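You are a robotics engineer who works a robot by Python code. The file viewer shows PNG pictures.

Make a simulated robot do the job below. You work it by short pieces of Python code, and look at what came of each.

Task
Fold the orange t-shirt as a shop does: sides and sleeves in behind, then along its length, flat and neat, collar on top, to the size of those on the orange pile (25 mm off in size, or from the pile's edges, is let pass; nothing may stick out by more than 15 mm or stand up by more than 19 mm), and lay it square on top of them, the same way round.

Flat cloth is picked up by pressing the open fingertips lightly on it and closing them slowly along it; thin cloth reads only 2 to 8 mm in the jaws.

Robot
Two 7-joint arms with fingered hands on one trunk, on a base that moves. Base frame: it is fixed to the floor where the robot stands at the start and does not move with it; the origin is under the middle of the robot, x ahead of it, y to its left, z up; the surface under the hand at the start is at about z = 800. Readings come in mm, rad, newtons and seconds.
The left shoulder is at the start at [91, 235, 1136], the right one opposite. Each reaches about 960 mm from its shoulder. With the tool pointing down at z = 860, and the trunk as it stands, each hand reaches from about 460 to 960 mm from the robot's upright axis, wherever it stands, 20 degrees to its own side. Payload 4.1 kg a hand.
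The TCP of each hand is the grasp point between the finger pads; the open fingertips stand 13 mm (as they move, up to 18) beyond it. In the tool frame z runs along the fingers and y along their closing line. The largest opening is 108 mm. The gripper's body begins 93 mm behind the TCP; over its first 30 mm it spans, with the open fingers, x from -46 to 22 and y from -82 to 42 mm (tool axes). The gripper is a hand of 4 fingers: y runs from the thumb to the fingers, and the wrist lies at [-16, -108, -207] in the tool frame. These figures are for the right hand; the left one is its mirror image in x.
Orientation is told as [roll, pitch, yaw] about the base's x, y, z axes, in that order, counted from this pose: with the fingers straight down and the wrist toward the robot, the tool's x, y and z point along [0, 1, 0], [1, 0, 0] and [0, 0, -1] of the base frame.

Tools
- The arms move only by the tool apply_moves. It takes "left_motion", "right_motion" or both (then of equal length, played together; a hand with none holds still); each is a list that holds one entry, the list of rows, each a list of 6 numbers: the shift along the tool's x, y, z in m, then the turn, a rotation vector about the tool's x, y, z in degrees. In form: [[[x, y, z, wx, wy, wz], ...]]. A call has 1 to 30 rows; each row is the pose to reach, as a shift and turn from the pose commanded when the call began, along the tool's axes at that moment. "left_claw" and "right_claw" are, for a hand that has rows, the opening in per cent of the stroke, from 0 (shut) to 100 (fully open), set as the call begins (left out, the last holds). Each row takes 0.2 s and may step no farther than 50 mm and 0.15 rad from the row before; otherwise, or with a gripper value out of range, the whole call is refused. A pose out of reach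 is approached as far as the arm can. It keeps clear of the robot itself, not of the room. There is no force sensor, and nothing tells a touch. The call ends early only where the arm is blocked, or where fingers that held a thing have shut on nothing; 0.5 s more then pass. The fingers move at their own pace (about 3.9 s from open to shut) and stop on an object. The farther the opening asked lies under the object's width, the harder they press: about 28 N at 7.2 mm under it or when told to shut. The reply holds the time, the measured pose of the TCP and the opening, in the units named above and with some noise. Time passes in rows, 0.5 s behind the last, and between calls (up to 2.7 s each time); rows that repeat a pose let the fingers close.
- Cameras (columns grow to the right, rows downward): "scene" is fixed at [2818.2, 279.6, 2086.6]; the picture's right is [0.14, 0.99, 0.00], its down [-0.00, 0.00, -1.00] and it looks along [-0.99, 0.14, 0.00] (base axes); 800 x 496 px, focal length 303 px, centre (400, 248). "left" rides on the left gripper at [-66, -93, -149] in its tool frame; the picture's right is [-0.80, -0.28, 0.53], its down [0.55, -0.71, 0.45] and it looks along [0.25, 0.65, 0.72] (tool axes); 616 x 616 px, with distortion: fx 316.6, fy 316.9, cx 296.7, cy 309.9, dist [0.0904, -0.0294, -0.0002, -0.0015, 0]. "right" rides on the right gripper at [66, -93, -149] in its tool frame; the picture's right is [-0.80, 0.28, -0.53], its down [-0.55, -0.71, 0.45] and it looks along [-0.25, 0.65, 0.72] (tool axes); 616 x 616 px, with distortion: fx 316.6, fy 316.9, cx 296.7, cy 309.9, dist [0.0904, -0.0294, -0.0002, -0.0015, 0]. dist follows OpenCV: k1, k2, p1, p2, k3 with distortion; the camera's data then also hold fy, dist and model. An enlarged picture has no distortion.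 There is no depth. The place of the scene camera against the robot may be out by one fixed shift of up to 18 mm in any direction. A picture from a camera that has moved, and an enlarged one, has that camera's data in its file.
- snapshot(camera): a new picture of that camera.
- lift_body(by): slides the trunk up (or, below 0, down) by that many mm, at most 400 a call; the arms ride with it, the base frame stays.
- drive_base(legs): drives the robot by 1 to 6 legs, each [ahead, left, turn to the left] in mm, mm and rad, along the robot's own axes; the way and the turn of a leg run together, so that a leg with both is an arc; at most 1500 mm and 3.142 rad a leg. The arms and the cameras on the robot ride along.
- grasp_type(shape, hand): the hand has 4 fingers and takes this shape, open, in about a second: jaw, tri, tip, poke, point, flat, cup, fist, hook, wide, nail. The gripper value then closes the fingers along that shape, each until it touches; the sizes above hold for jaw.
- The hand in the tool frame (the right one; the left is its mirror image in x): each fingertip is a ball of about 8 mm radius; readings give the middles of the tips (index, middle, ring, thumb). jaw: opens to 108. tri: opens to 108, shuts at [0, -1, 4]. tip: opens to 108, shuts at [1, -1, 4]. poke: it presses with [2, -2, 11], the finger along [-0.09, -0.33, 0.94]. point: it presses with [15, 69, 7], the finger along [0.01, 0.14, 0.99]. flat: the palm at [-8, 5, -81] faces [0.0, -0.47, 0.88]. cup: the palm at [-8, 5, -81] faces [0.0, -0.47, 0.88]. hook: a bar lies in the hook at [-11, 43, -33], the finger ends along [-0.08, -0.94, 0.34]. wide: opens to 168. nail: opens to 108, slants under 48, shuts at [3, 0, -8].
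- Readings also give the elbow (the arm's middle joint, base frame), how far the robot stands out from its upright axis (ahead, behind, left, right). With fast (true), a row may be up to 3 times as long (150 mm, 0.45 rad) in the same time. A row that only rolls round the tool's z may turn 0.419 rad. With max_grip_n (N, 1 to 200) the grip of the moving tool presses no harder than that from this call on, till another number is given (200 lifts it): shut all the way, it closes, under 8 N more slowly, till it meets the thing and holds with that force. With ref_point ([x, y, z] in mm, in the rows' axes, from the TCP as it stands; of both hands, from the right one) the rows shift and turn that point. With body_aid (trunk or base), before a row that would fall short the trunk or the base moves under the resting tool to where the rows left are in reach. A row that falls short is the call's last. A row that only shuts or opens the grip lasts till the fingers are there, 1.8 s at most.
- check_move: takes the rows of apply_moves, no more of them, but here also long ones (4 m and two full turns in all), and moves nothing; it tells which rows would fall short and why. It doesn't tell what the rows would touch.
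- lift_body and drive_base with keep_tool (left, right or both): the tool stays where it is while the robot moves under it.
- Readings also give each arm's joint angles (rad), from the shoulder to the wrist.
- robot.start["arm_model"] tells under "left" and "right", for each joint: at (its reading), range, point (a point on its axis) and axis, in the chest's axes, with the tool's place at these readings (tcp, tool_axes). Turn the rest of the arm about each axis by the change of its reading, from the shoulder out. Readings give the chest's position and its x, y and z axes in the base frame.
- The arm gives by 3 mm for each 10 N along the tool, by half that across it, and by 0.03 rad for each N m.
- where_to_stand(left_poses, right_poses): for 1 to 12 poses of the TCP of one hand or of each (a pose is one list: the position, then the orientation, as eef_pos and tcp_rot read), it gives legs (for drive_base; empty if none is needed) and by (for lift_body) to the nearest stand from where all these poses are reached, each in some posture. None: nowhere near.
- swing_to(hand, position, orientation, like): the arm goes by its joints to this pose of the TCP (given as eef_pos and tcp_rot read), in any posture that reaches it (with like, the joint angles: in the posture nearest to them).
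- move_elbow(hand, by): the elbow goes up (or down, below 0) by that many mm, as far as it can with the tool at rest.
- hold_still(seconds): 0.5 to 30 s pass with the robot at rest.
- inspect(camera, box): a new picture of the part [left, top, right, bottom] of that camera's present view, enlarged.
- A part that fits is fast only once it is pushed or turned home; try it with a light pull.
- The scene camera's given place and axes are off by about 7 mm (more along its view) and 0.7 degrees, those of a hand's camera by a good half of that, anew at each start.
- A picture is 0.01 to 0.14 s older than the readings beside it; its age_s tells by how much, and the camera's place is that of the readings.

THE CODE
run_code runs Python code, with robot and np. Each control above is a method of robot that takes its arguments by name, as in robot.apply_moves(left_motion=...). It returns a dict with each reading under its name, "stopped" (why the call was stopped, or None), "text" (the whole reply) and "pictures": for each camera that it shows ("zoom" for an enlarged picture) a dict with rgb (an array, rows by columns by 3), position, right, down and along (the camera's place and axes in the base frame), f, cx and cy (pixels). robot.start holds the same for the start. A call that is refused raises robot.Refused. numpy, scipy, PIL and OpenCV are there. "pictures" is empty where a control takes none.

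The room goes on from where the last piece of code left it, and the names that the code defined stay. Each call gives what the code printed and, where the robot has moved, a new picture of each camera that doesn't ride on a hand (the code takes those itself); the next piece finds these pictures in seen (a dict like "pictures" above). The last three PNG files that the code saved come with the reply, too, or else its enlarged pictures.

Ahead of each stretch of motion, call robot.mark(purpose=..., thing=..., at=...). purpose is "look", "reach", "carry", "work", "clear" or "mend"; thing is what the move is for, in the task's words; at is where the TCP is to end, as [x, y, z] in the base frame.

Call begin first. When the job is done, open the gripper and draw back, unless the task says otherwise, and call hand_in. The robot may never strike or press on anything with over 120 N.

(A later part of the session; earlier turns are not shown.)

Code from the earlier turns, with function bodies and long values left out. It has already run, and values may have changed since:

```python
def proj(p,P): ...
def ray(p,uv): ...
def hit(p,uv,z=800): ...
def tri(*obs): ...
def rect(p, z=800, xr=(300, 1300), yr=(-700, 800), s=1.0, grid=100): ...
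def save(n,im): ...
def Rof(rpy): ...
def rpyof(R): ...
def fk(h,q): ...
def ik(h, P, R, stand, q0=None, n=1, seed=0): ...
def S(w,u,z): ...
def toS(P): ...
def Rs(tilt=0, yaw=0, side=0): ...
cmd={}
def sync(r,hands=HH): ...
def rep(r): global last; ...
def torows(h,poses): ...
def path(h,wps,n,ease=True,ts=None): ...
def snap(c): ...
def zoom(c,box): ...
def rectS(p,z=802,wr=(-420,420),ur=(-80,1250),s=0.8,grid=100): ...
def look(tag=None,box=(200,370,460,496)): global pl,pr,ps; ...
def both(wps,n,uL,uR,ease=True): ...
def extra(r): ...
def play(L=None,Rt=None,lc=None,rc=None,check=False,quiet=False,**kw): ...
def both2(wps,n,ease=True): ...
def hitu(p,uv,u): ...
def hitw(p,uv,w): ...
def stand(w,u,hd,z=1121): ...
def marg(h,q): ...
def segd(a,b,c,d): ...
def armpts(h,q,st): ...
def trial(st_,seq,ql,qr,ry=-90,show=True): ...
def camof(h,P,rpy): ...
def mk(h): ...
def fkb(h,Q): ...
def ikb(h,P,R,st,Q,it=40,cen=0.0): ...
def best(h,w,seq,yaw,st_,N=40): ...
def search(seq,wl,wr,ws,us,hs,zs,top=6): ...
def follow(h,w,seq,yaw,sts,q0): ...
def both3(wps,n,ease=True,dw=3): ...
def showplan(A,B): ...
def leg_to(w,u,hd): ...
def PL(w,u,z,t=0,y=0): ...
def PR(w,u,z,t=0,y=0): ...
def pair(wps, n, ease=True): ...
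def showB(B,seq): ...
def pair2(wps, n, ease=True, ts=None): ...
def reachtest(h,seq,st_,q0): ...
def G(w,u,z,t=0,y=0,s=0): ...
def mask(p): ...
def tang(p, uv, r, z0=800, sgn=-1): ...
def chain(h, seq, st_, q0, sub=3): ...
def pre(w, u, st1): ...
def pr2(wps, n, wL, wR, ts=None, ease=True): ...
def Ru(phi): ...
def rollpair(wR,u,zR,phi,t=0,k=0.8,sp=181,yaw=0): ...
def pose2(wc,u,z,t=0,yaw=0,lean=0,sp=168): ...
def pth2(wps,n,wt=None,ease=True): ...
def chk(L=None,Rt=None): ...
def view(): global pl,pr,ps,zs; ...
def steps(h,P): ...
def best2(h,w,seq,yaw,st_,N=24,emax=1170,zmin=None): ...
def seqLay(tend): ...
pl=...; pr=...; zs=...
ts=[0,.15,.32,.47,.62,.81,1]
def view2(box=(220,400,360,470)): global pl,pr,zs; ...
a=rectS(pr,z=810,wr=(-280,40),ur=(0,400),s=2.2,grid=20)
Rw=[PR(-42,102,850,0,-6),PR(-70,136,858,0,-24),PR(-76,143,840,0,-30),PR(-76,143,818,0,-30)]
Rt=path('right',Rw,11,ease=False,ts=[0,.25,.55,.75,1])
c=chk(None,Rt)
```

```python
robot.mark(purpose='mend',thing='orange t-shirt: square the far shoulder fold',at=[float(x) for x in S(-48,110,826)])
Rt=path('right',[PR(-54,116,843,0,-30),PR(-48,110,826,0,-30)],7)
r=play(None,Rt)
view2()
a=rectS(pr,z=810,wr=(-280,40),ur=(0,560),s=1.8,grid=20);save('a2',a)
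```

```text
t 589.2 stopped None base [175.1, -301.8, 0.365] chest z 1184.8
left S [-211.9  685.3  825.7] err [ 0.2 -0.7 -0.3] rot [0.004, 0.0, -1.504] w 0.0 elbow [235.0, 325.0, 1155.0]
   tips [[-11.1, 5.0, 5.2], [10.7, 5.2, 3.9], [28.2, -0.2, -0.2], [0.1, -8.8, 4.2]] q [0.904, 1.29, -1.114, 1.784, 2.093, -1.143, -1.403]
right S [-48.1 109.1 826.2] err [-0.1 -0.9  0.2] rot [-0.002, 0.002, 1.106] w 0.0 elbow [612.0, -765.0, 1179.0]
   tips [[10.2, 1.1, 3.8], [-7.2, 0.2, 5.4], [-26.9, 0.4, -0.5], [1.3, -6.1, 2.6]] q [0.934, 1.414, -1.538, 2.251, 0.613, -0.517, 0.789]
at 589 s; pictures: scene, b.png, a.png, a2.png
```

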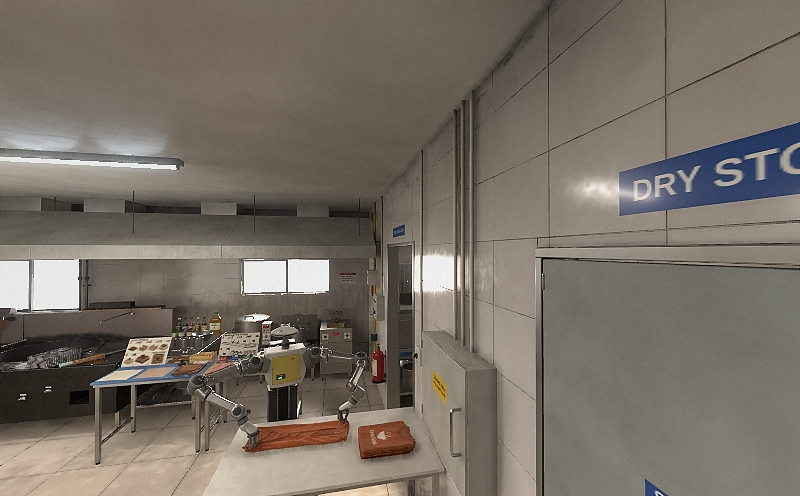

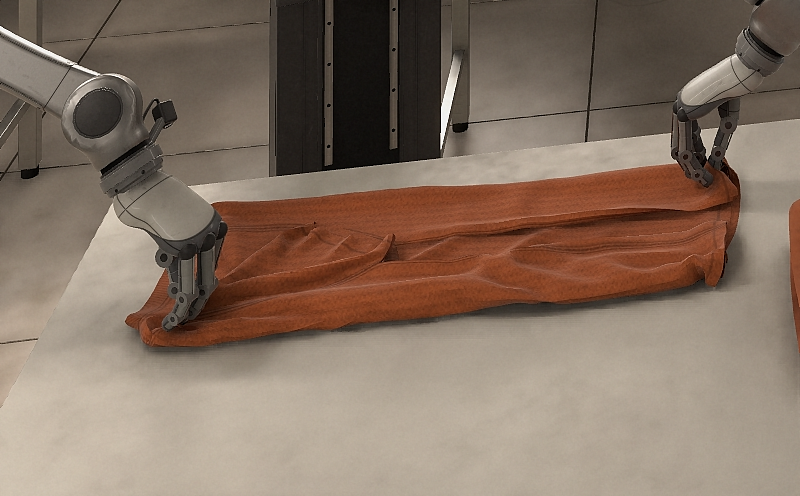

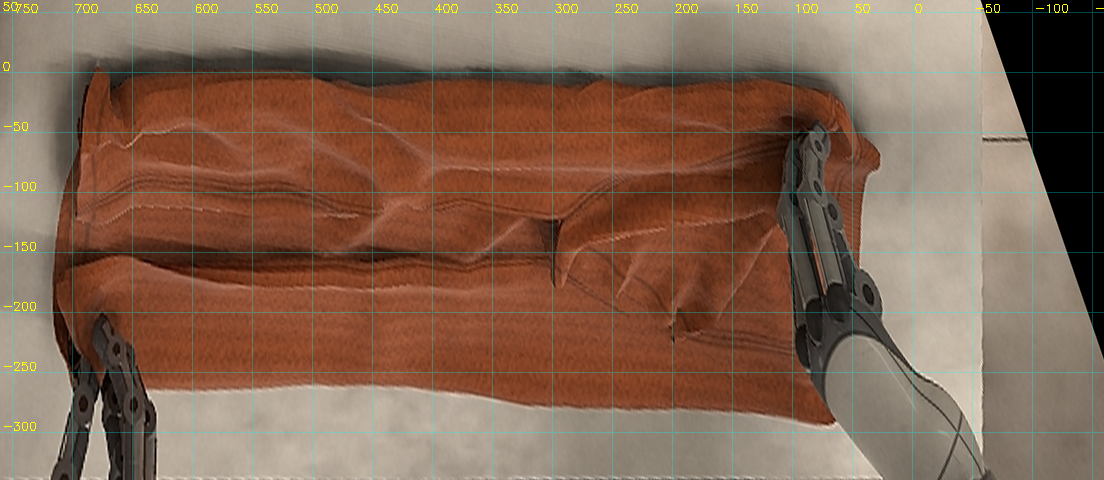

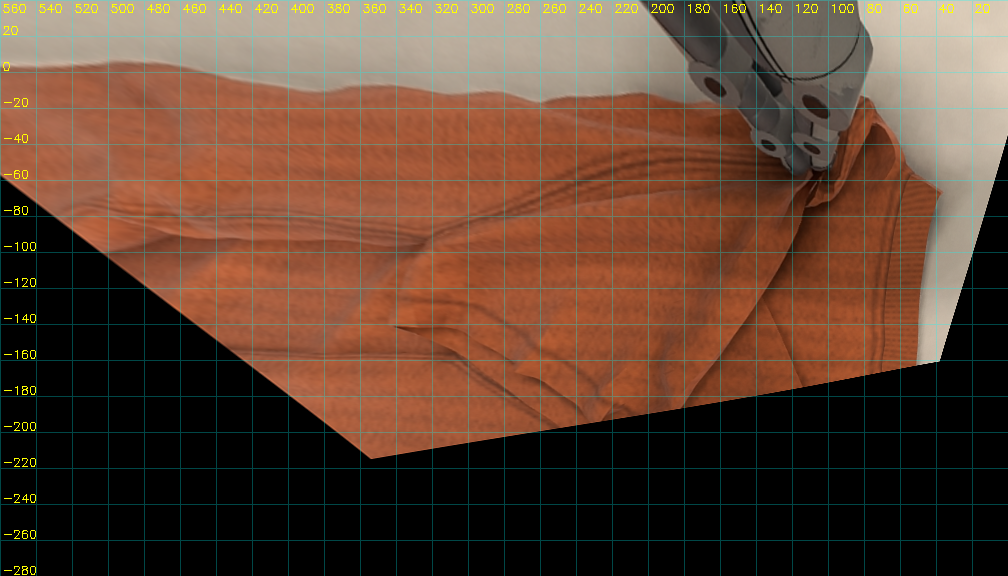

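```python
robot.mark(purpose='mend',thing='orange t-shirt: let go of the far shoulder, back to the hem',at=[float(x) for x in S(-55,640,890)])
r=play(None,path('right',[PR(-40,112,825,0,-30)],2),quiet=True)
Rt=[PR(-40,112,z,0,-30) for z in (825,825,826,828,831,836,845)]
r=play(None,Rt,rc=32,quiet=True)
Rt=path('right',[PR(-45,130,885,0,-26),PR(-55,330,915,0,-8)],11)
print(steps('right',Rt));c=chk(None,Rt);print(c)
if c.startswith('every'):
    r=play(None,Rt)
    view2()
```

```text
(np.float64(29.7), np.float64(0.045))
every row is in reach
t 595.6 stopped None base [175.1, -301.8, 0.365] chest z 1180.4
left S [-212.1  685.6  825.6] err [-0.  -0.4 -0.4] rot [0.004, -0.002, -1.504] w 0.0 elbow [234.0, 325.0, 1154.0]
   tips [[-11.1, 5.0, 5.2], [10.7, 5.2, 3.9], [28.2, -0.2, -0.2], [0.1, -8.8, 4.2]] q [0.908, 1.297, -1.11, 1.791, 2.096, -1.145, -1.398]
right S [-55.4 329.9 915. ] err [-0.4 -0.1  0. ] rot [-0.002, 0.0, 1.491] w 34.3 elbow [713.0, -590.0, 1218.0]
   tips [[9.3, 24.7, 3.8], [-10.6, 24.5, 5.6], [-27.9, 26.3, -0.5], [-2.1, -26.0, 2.4]] q [1.422, 0.99, -1.595, 2.129, 1.129, -0.634, 0.506]
at 596 s; pictures: scene, c.png, b.png, a.png
```

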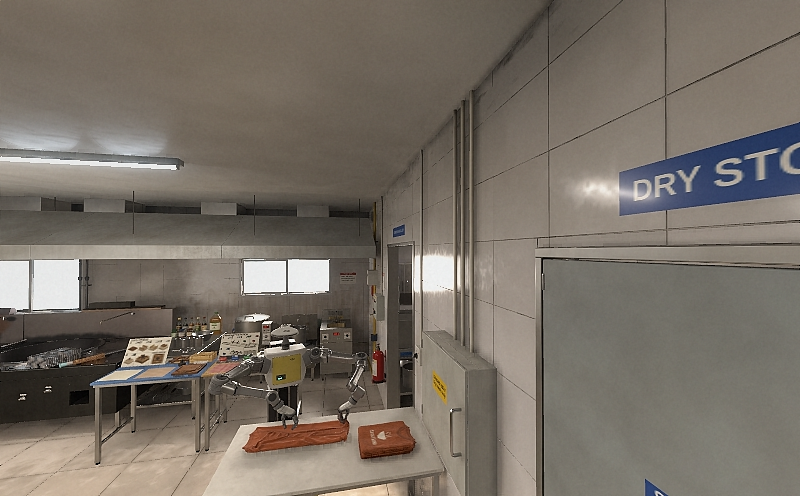

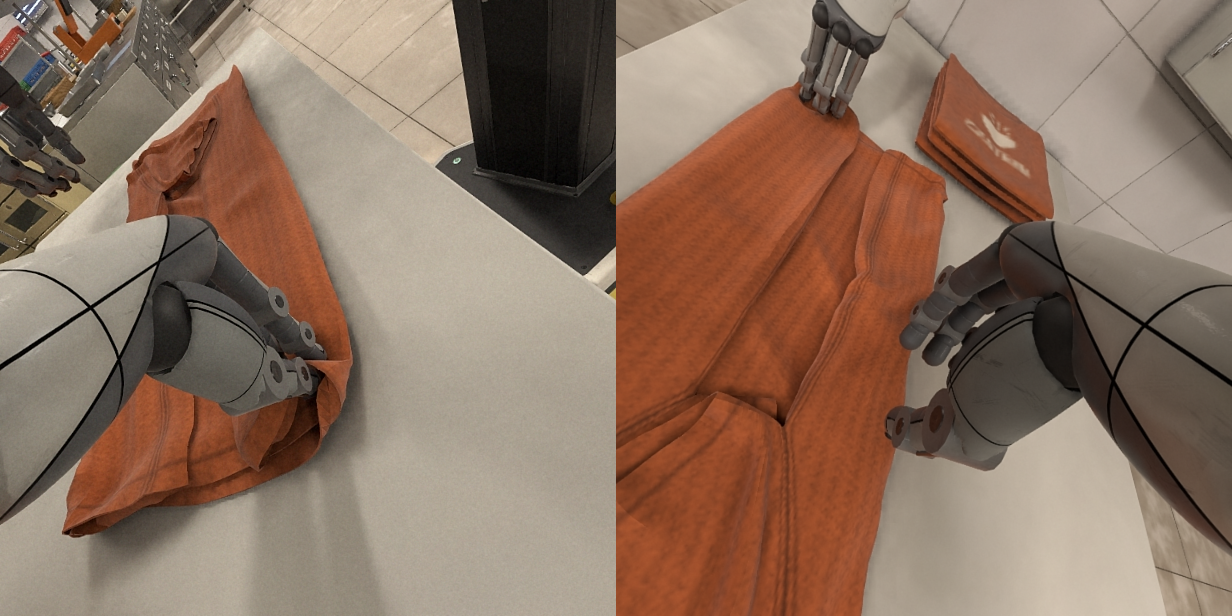

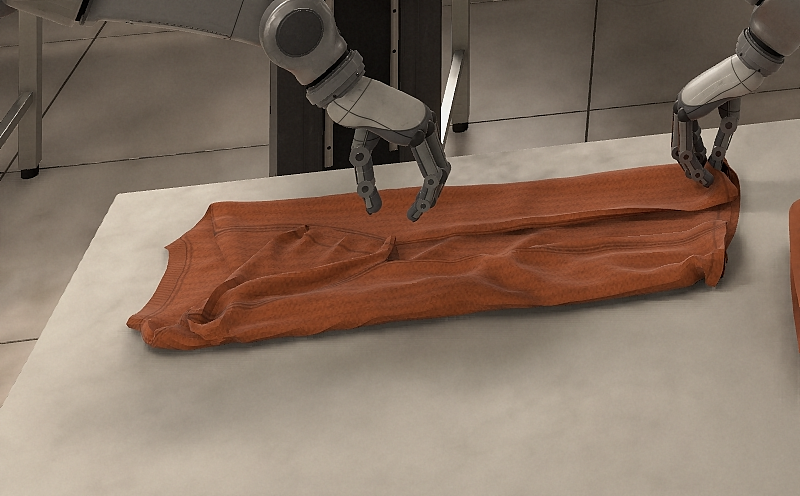

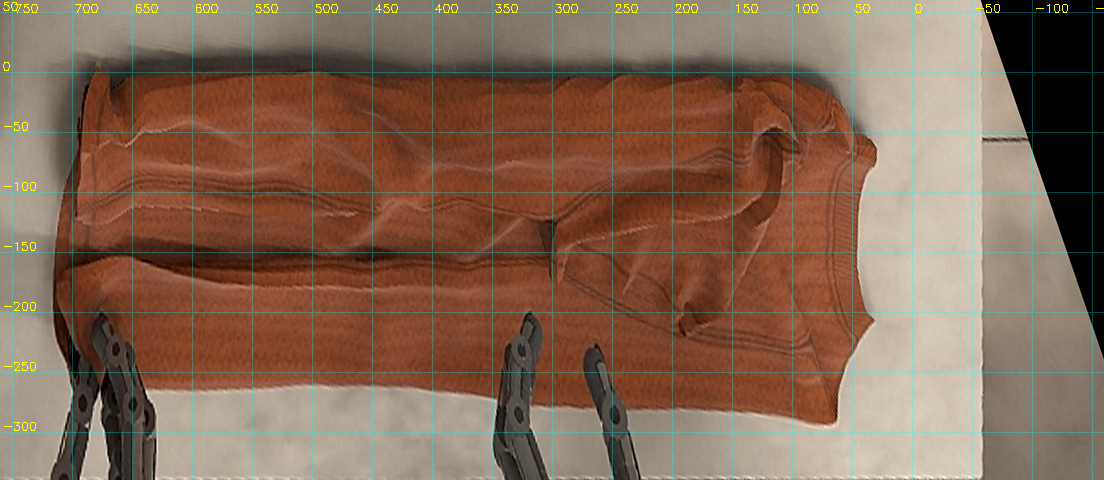

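```python
z3=zoom('scene',[238,428,280,454]);save('b',z3['rgb'])
z1=zoom('left',[110,100,230,220]);save('a',z1['rgb'])
```

```text
at 596 s; pictures: b.png, a.png
```

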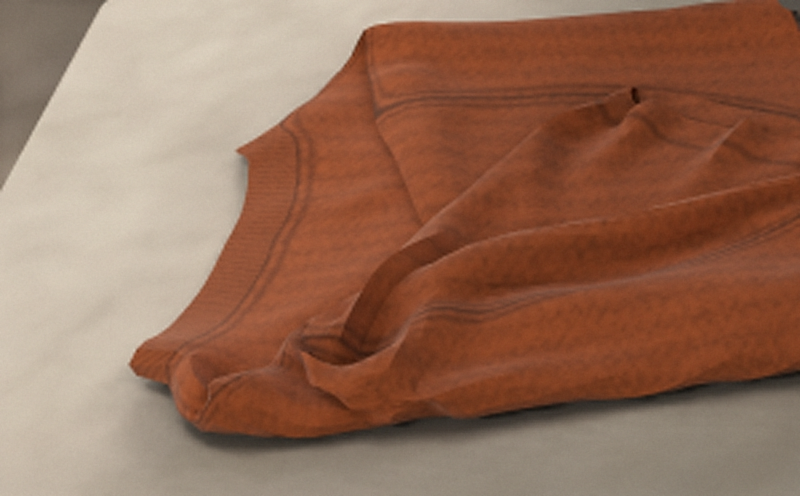

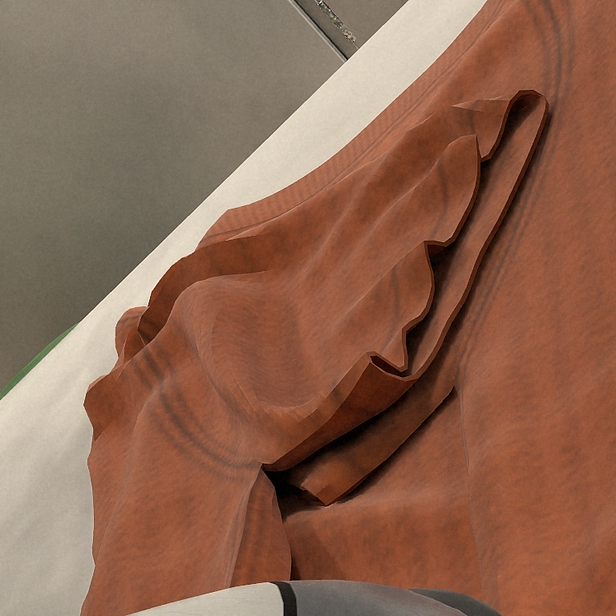

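```python
robot.mark(purpose='mend',thing='orange t-shirt: stroke the curled far shoulder flat',at=[float(x) for x in S(-64,72,823)])
Rw=[PR(-62,235,862,0,-4),PR(-64,190,828,0,0),PR(-64,135,824),PR(-66,76,823),PR(-66,64,850),PR(-62,130,900)]
Rt=path('right',Rw,22,ease=False,ts=[0,.2,.35,.52,.70,.80,1])
print(steps('right',Rt));c=chk(None,Rt);print(c)
if c.startswith('every'):
    r=play(None,Rt,rc=10)
    view2()
    z3=zoom('scene',[238,428,280,454]);save('a',z3['rgb'])
```

```text
(np.float64(28.3), np.float64(0.021))
every row is in reach
t 600.5 stopped None base [175.1, -301.8, 0.365] chest z 1180.9
left S [-211.7  685.6  825.5] err [ 0.4 -0.4 -0.5] rot [0.004, -0.002, -1.504] w 0.0 elbow [235.0, 325.0, 1154.0]
   tips [[-11.1, 5.0, 5.2], [10.7, 5.2, 3.9], [28.2, -0.2, -0.2], [0.1, -8.8, 4.2]] q [0.908, 1.295, -1.11, 1.789, 2.096, -1.147, -1.4]
right S [-62.3 130.  900.5] err [-0.3 -0.   0.5] rot [-0.002, 0.003, 1.634] w 10.5 elbow [632.0, -731.0, 1277.0]
   tips [[8.6, 12.6, 3.7], [-10.0, 13.1, 3.9], [-26.8, 15.2, 0.6], [0.1, -13.9, 2.7]] q [1.487, 1.442, -1.801, 2.272, 1.684, -0.459, -0.319]
at 601 s; pictures: scene, c.png, b.png, a.png
```

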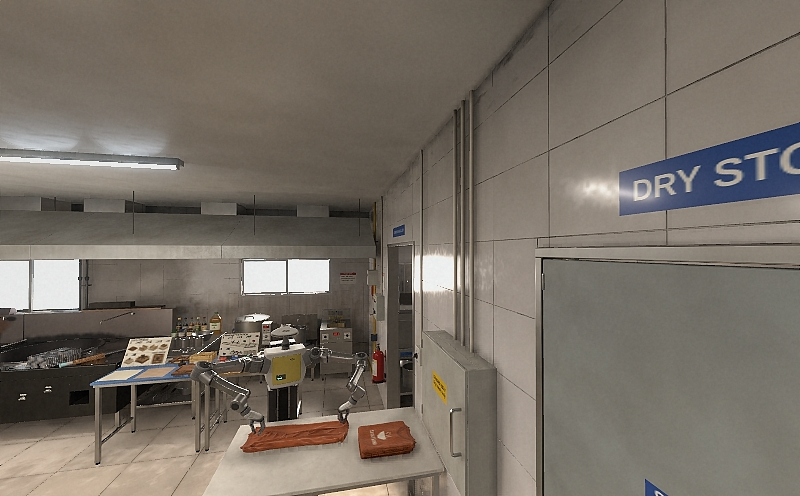

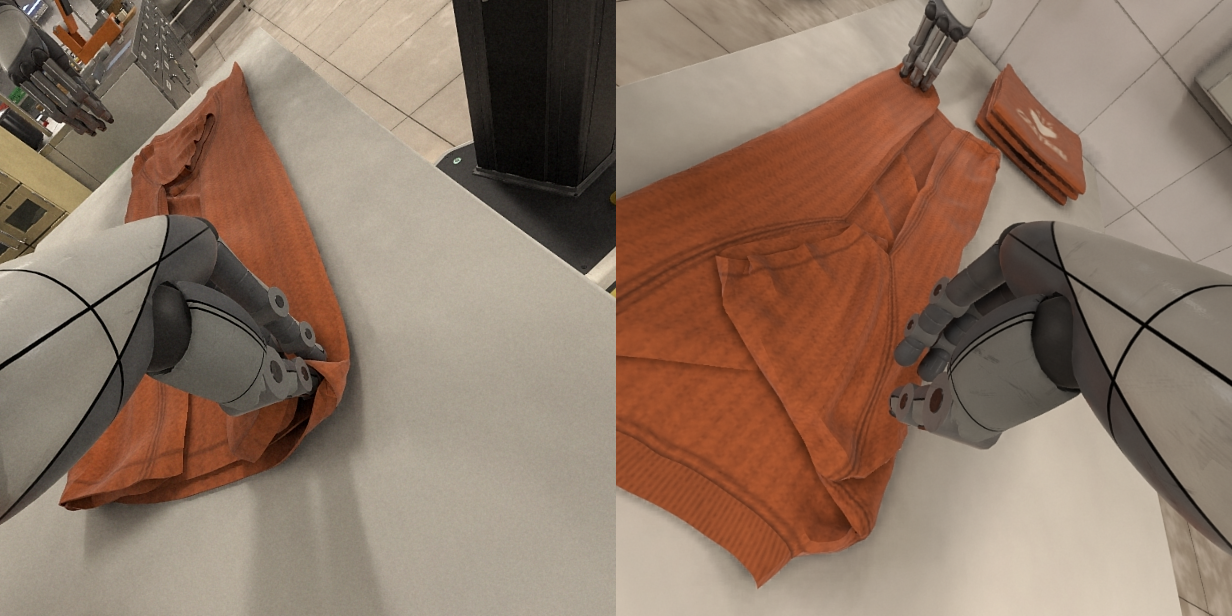

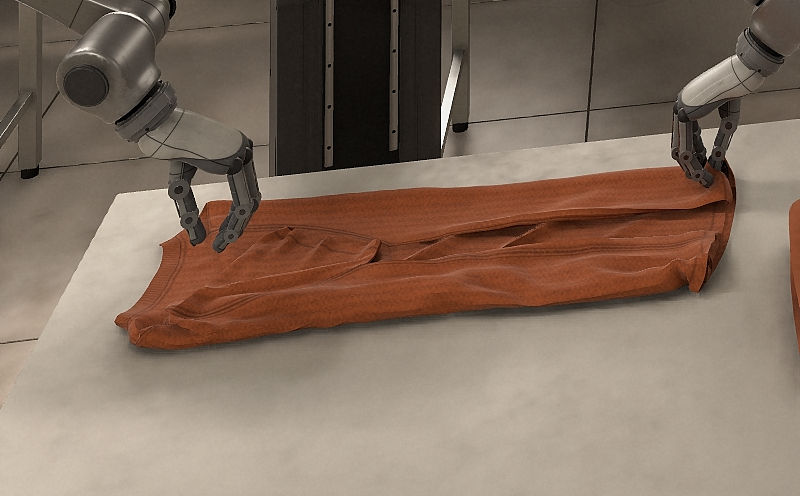

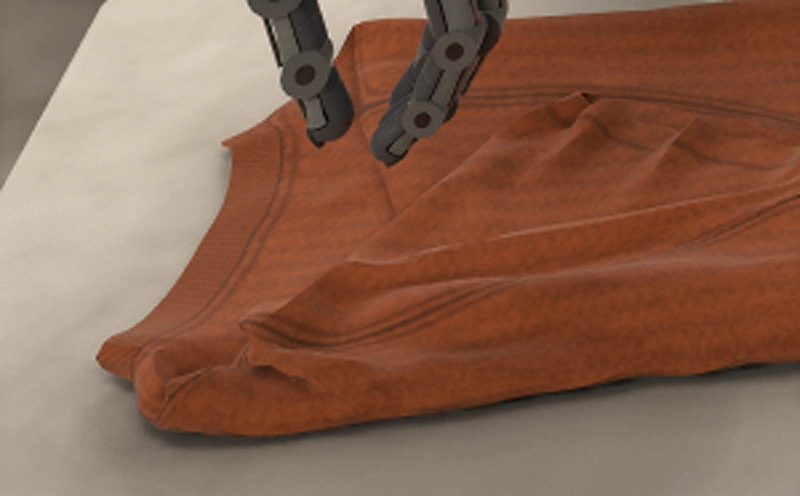

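```python
robot.mark(purpose='reach',thing='far hem corner of the orange t-shirt',at=[float(x) for x in S(-50,650,875)])
Rt=path('right',[PR(-56,400,915),PR(-50,648,878)],16)
print(steps('right',Rt));c=chk(None,Rt);print(c)
if c.startswith('every'):
    r=play(None,Rt,rc=40)
    view2()
    a=rectS(pl,z=812,wr=(-300,40),ur=(560,760),s=2.5,grid=20);b=rectS(pr,z=812,wr=(-300,40),ur=(560,760),s=2.5,grid=20)
    save('a',np.hstack([a,b]))
```

```text
(np.float64(41.5), np.float64(0.0))
every row is in reach
t 605.0 stopped None base [175.1, -301.8, 0.365] chest z 1180.8
left S [-211.9  685.9  825.4] err [ 0.1 -0.1 -0.6] rot [0.004, -0.002, -1.504] w 0.0 elbow [234.0, 325.0, 1154.0]
   tips [[-11.1, 5.0, 5.2], [10.7, 5.2, 3.9], [28.2, -0.2, -0.2], [0.1, -8.8, 4.2]] q [0.909, 1.297, -1.112, 1.796, 2.093, -1.143, -1.395]
right S [-49.3 647.8 878.2] err [ 0.7 -0.2  0.2] rot [-0.002, 0.002, 1.634] w 40.8 elbow [652.0, -264.0, 1174.0]
   tips [[8.7, 28.4, 3.5], [-10.3, 28.8, 4.2], [-27.7, 30.0, 0.1], [-3.4, -29.8, 2.9]] q [1.58, 0.105, -1.553, 1.07, 1.672, -0.654, -0.028]
at 605 s; pictures: scene, c.png, b.png, a.png
```

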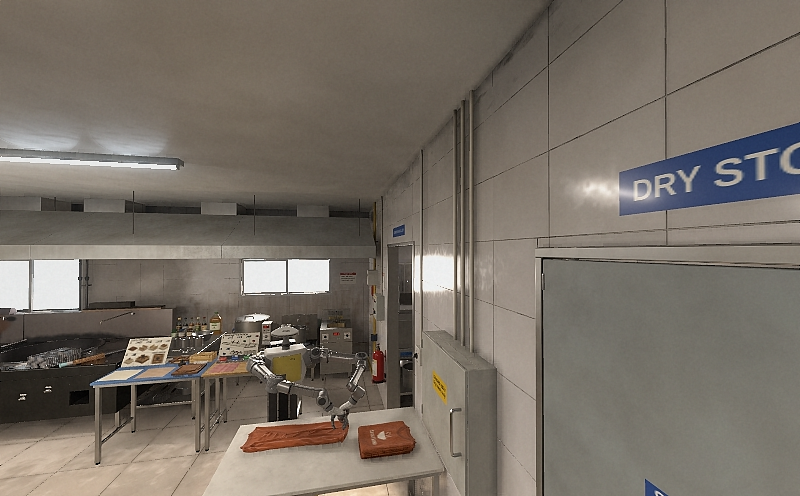

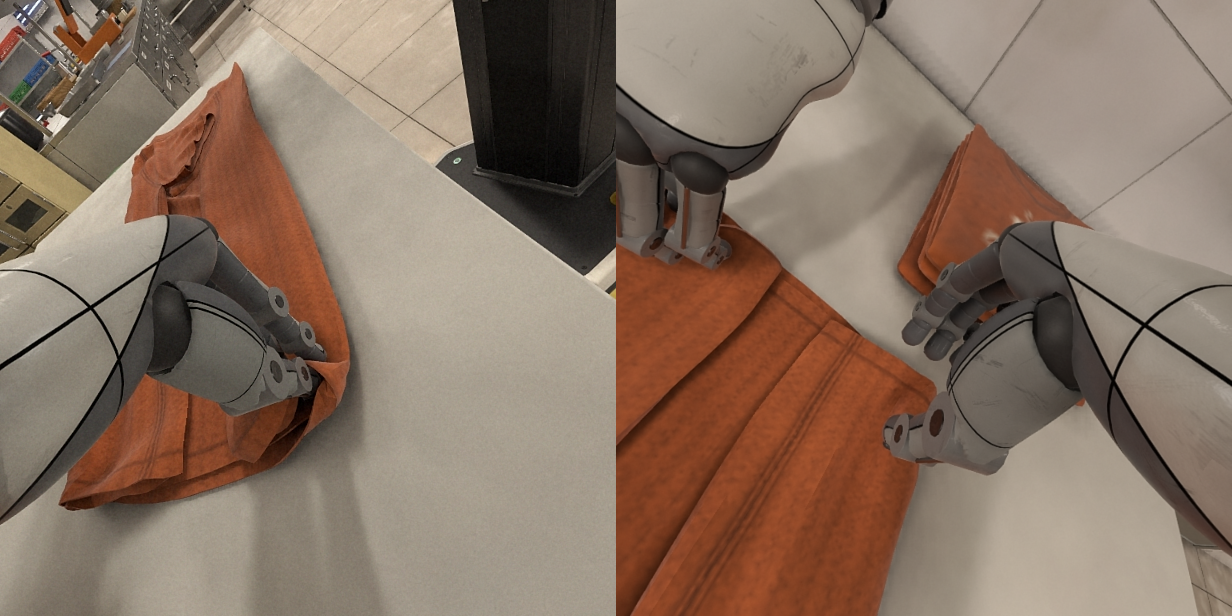

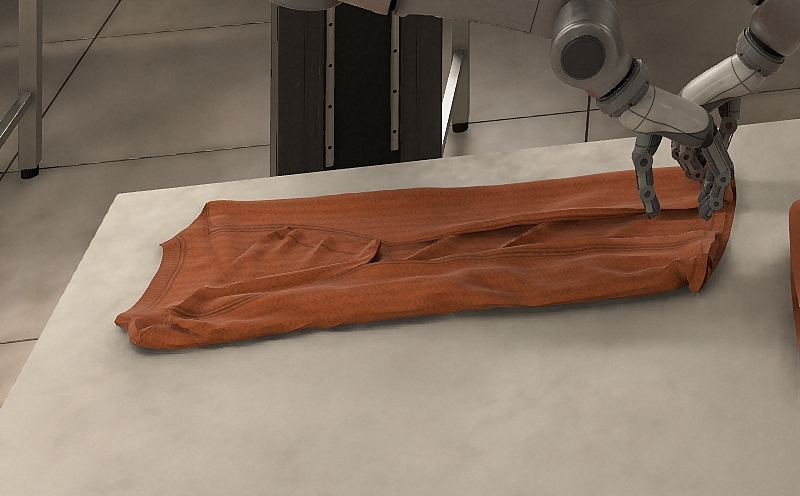

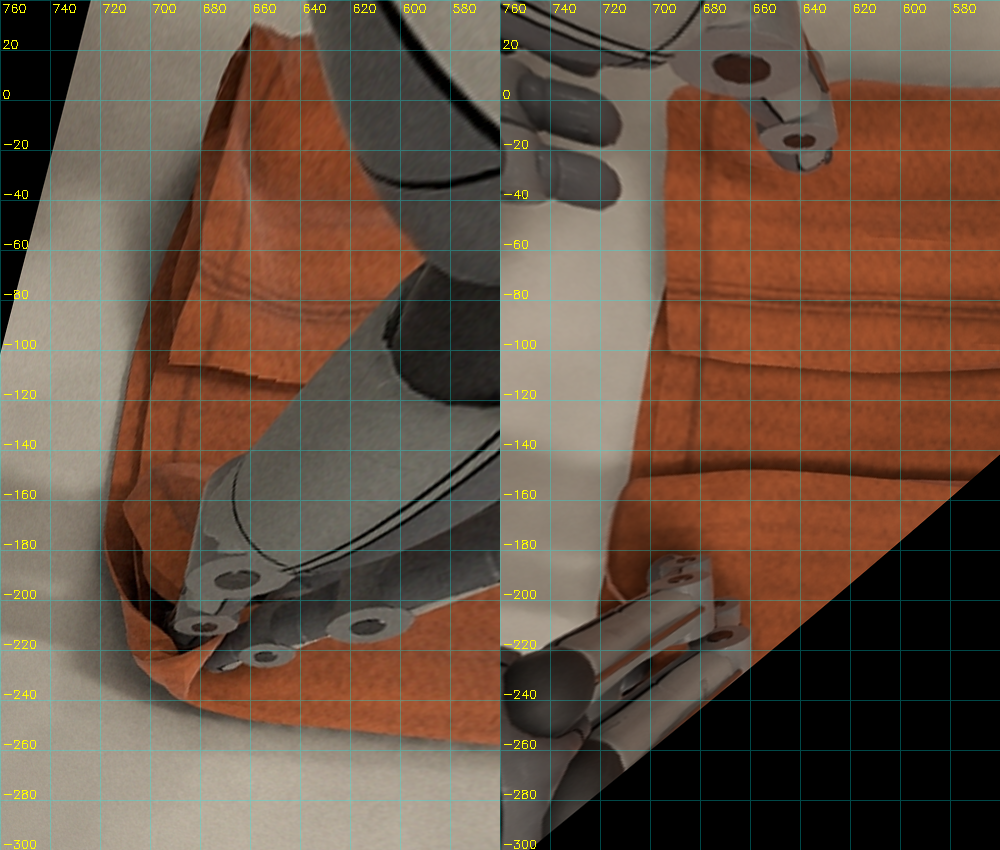

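```python
robot.mark(purpose='reach',thing='far hem corner of the orange t-shirt',at=[float(x) for x in S(-50,668,817.5)])
Rt=path('right',[PR(-50,669,845),PR(-50,668,817.5)],6)
c=chk(None,Rt);print(c)
if c.startswith('every'):
    r=play(None,Rt)
    r=play(None,[cmd['right']]*2,rc=0)
    view2()
```

```text
every row is in reach
t 607.4 stopped None base [175.1, -301.8, 0.365] chest z 1180.8
left S [-211.9  685.9  825.3] err [ 0.1 -0.1 -0.7] rot [0.004, -0.002, -1.504] w 0.0 elbow [234.0, 325.0, 1154.0]
   tips [[-11.1, 5.0, 5.2], [10.7, 5.2, 3.9], [28.2, -0.2, -0.2], [0.1, -8.8, 4.2]] q [0.909, 1.297, -1.112, 1.796, 2.093, -1.143, -1.395]
right S [-49.1 668.4 818. ] err [0.9 0.5 0.5] rot [-0.002, 0.002, 1.634] w 44.2 elbow [613.0, -229.0, 1122.0]
   tips [[8.7, 28.4, 3.5], [-10.3, 28.8, 4.2], [-27.7, 30.0, 0.1], [-2.4, -30.0, 2.8]] q [1.477, -0.065, -1.496, 0.787, 1.689, -0.674, -0.22]
t 610.1 stopped None base [175.1, -301.8, 0.365] chest z 1180.8
left S [-212.   685.9  825.4] err [-0.  -0.1 -0.6] rot [0.004, -0.002, -1.504] w 0.0 elbow [234.0, 325.0, 1154.0]
   tips [[-11.1, 5.0, 5.2], [10.7, 5.2, 3.9], [28.2, -0.2, -0.2], [0.1, -8.8, 4.2]] q [0.909, 1.297, -1.112, 1.794, 2.093, -1.143, -1.395]
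right S [-49.1 668.1 818.4] err [0.9 0.2 0.9] rot [-0.002, 0.002, 1.635] w 0.0 elbow [613.0, -229.0, 1122.0]
   tips [[10.5, 4.1, 5.5], [-12.4, 5.9, 5.0], [-27.9, 2.3, 1.6], [-0.1, -11.9, 3.7]] q [1.477, -0.065, -1.494, 0.785, 1.689, -0.675, -0.222]
at 611 s; pictures: scene, c.png, b.png, a.png
```

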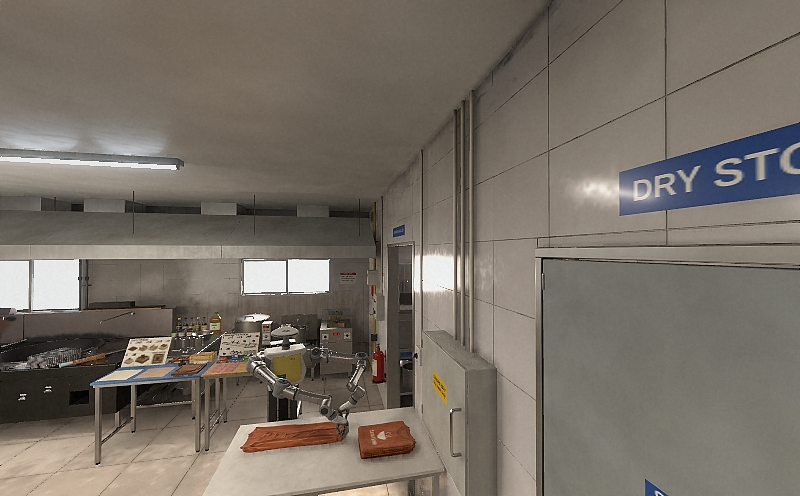

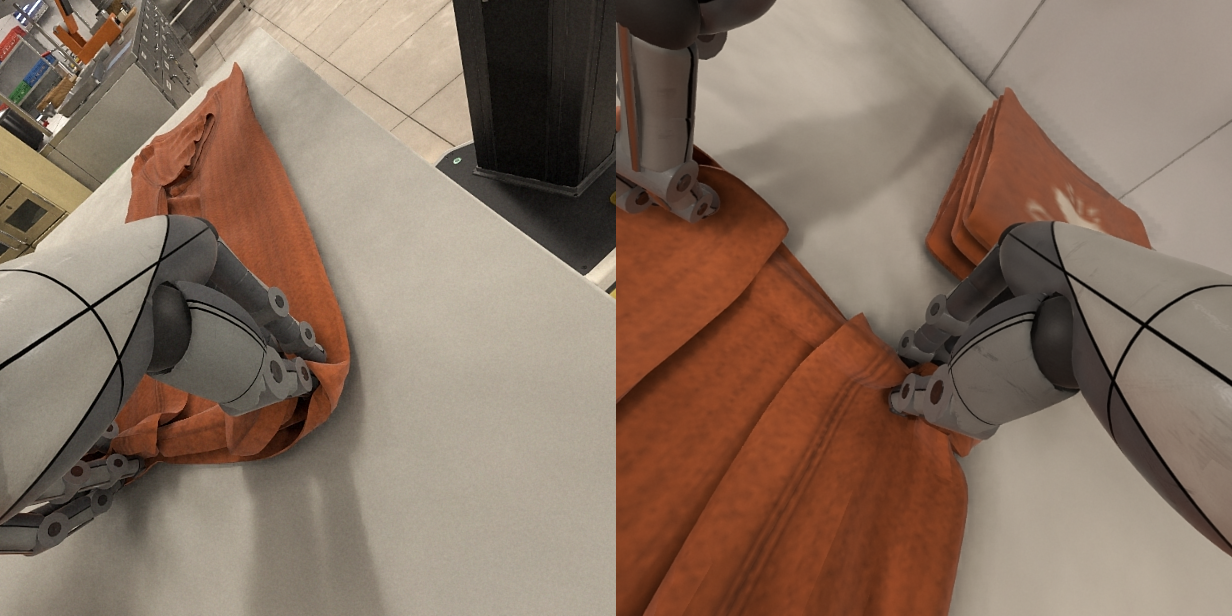

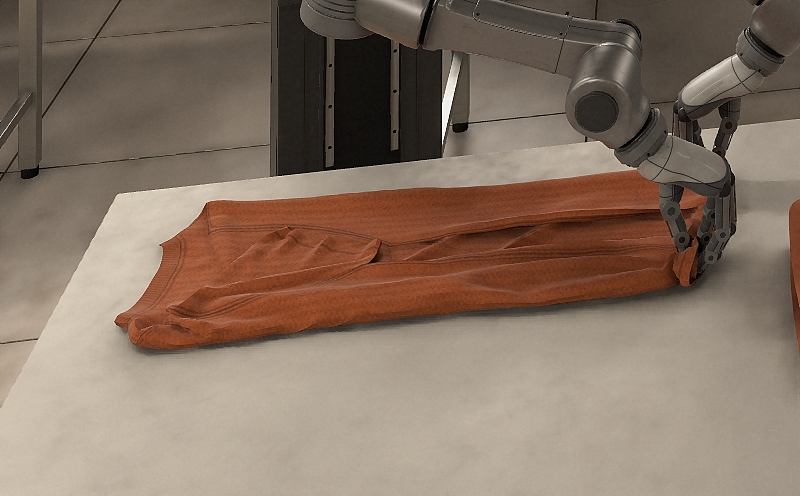

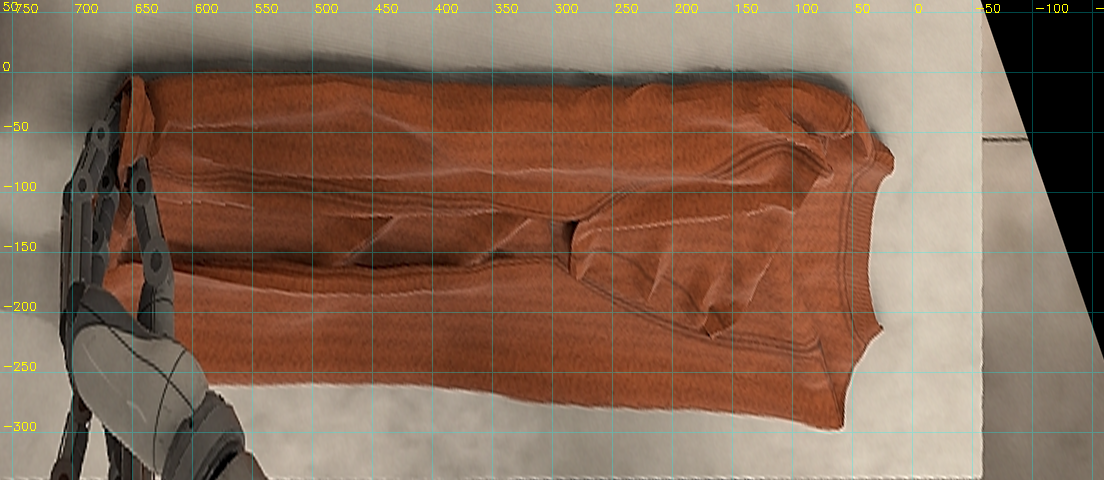

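```python
robot.mark(purpose='work',thing='fold the orange t-shirt along its length, hem to the shoulders',at=[float(x) for x in S(-238,90,846)])
Lw=[PL(-213,676,846,1),PL(-214,655,882,3),PL(-216,590,952,8),PL(-219,515,1004,12),PL(-224,400,1045,21)]
Rw=[PR(-48,674,842,1),PR(-48,655,880,3),PR(-49,588,952,8),PR(-51,512,1004,13),PR(-55,396,1045,24)]
ts=[0,.08,.2,.46,.70,1]
L=path('left',Lw,17,ts=ts);Rt=path('right',Rw,17,ts=ts)
print(steps('left',L),steps('right',Rt));c=chk(L,Rt);print(c)
if c.startswith('every'):
    r=play(L,Rt)
    view2((215,380,350,465))
```

```text
(np.float64(28.7), np.float64(0.033)) (np.float64(28.9), np.float64(0.041))
every row is in reach
t 615.5 stopped None base [175.1, -301.8, 0.365] chest z 1180.7
left S [-223.6  399.6 1044.6] err [ 0.4 -0.4 -0.4] rot [0.0, 0.363, -1.504] w 0.0 elbow [411.0, 244.0, 1267.0]
   tips [[-11.1, 5.0, 5.2], [10.7, 5.2, 3.9], [28.2, -0.2, -0.2], [0.1, -8.8, 4.2]] q [1.543, 0.944, -1.126, 2.356, 1.843, -1.309, -0.124]
right S [ -55.4  394.2 1046.5] err [-0.3 -1.9  1.5] rot [-0.003, -0.417, 1.635] w 0.0 elbow [705.0, -603.0, 1257.0]
   tips [[10.5, 4.1, 5.5], [-12.4, 5.9, 5.0], [-28.6, 1.3, 0.7], [-0.1, -11.9, 4.2]] q [1.515, 1.056, -1.513, 2.128, 1.283, -0.265, 0.351]
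at 617 s; pictures: scene, c.png, b.png, a.png
```

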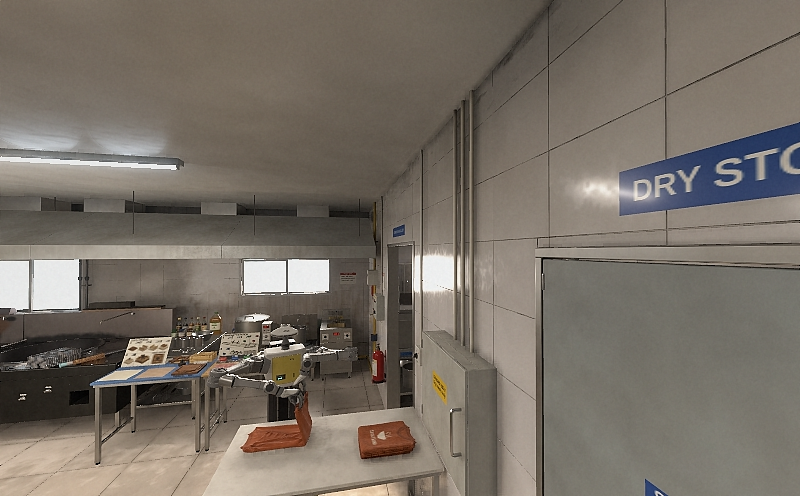

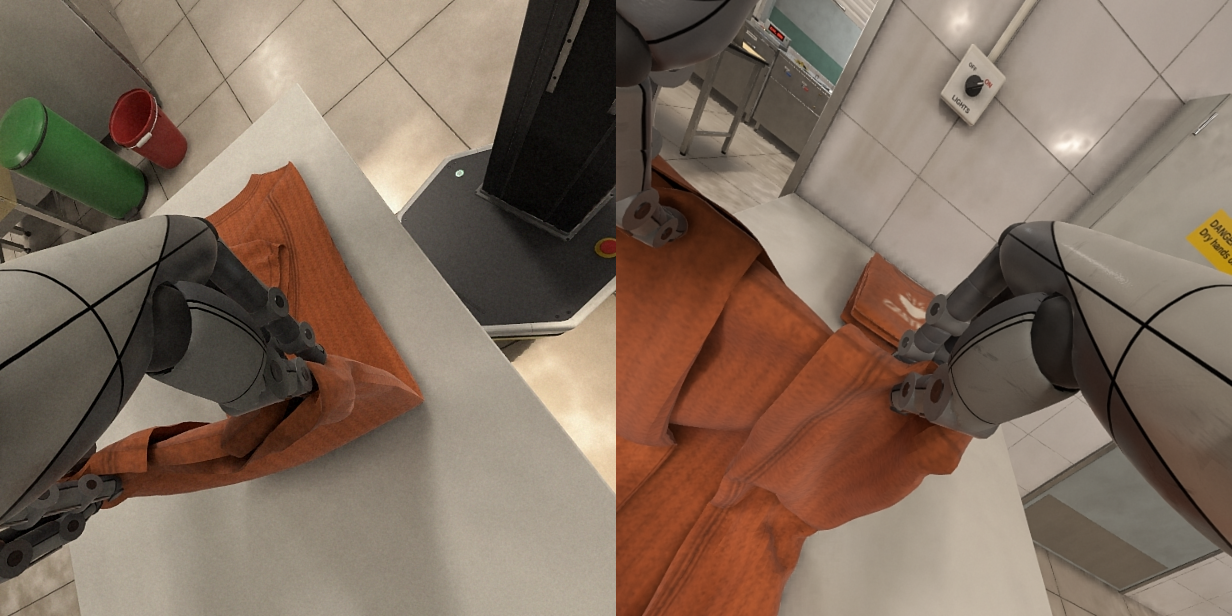

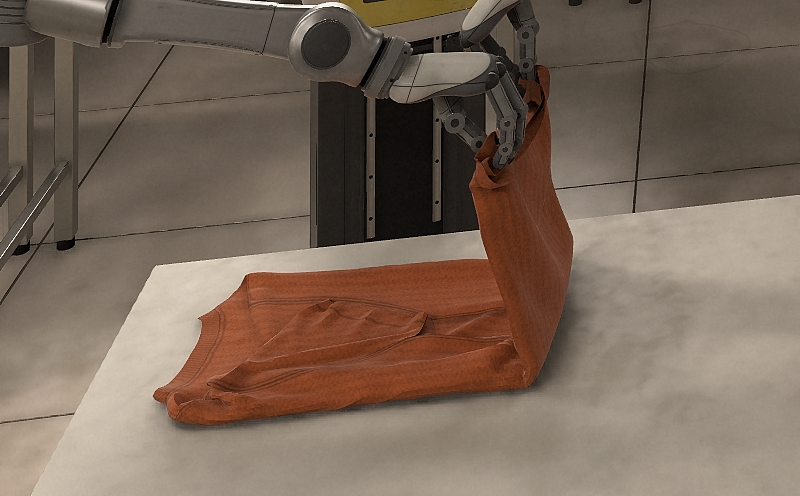

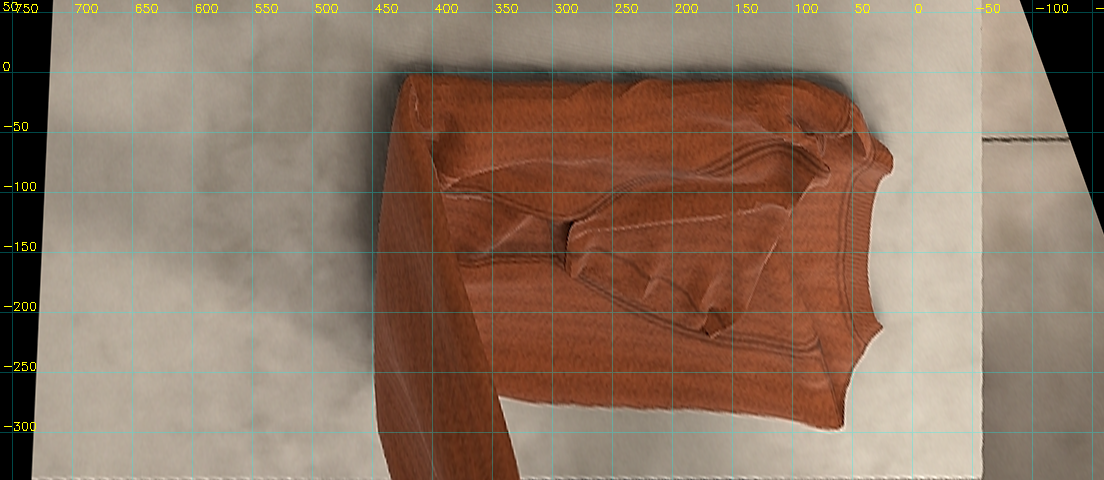

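```python
Lw=[PL(-232,255,998,30),PL(-238,160,915,35),PL(-240,118,868,35)]
Rw=[PR(-60,255,998,36),PR(-64,160,915,42),PR(-66,118,868,44)]
L=path('left',Lw,16);Rt=path('right',Rw,16)
print(steps('left',L),steps('right',Rt));c=chk(L,Rt);print(c)
if c.startswith('every'):
    r=play(L,Rt)
    view2((210,390,330,465))
    a=rectS(zs,z=815,wr=(-340,60),ur=(-80,500),s=1.6,grid=50);b=rectS(pl,z=820,wr=(-340,60),ur=(-80,500),s=1.6,grid=50);save('a',np.vstack([a,b]))
```

```text
(np.float64(26.8), np.float64(0.026)) (np.float64(27.5), np.float64(0.035))
every row is in reach
t 621.1 stopped None base [175.1, -301.8, 0.365] chest z 1181.2
left S [-238.   117.8  867.2] err [ 2.1 -0.1 -0.8] rot [0.0, 0.611, -1.505] w 0.0 elbow [561.0, -65.0, 1182.0]
   tips [[-11.1, 5.0, 5.2], [10.7, 5.2, 3.9], [28.2, -0.2, -0.2], [0.1, -8.8, 4.2]] q [1.63, -0.005, -1.531, 1.861, 1.443, -1.297, 0.326]
right S [-65.8 117.4 867.7] err [ 0.2 -0.6 -0.3] rot [-0.003, -0.763, 1.637] w 0.0 elbow [627.0, -749.0, 1212.0]
   tips [[9.7, 5.3, 5.2], [-12.4, 5.9, 5.0], [-28.6, 1.3, 0.7], [1.0, -11.4, 3.4]] q [1.211, 1.408, -2.147, 1.963, 0.777, 0.845, 0.211]
at 622 s; pictures: scene, c.png, b.png, a.png
```

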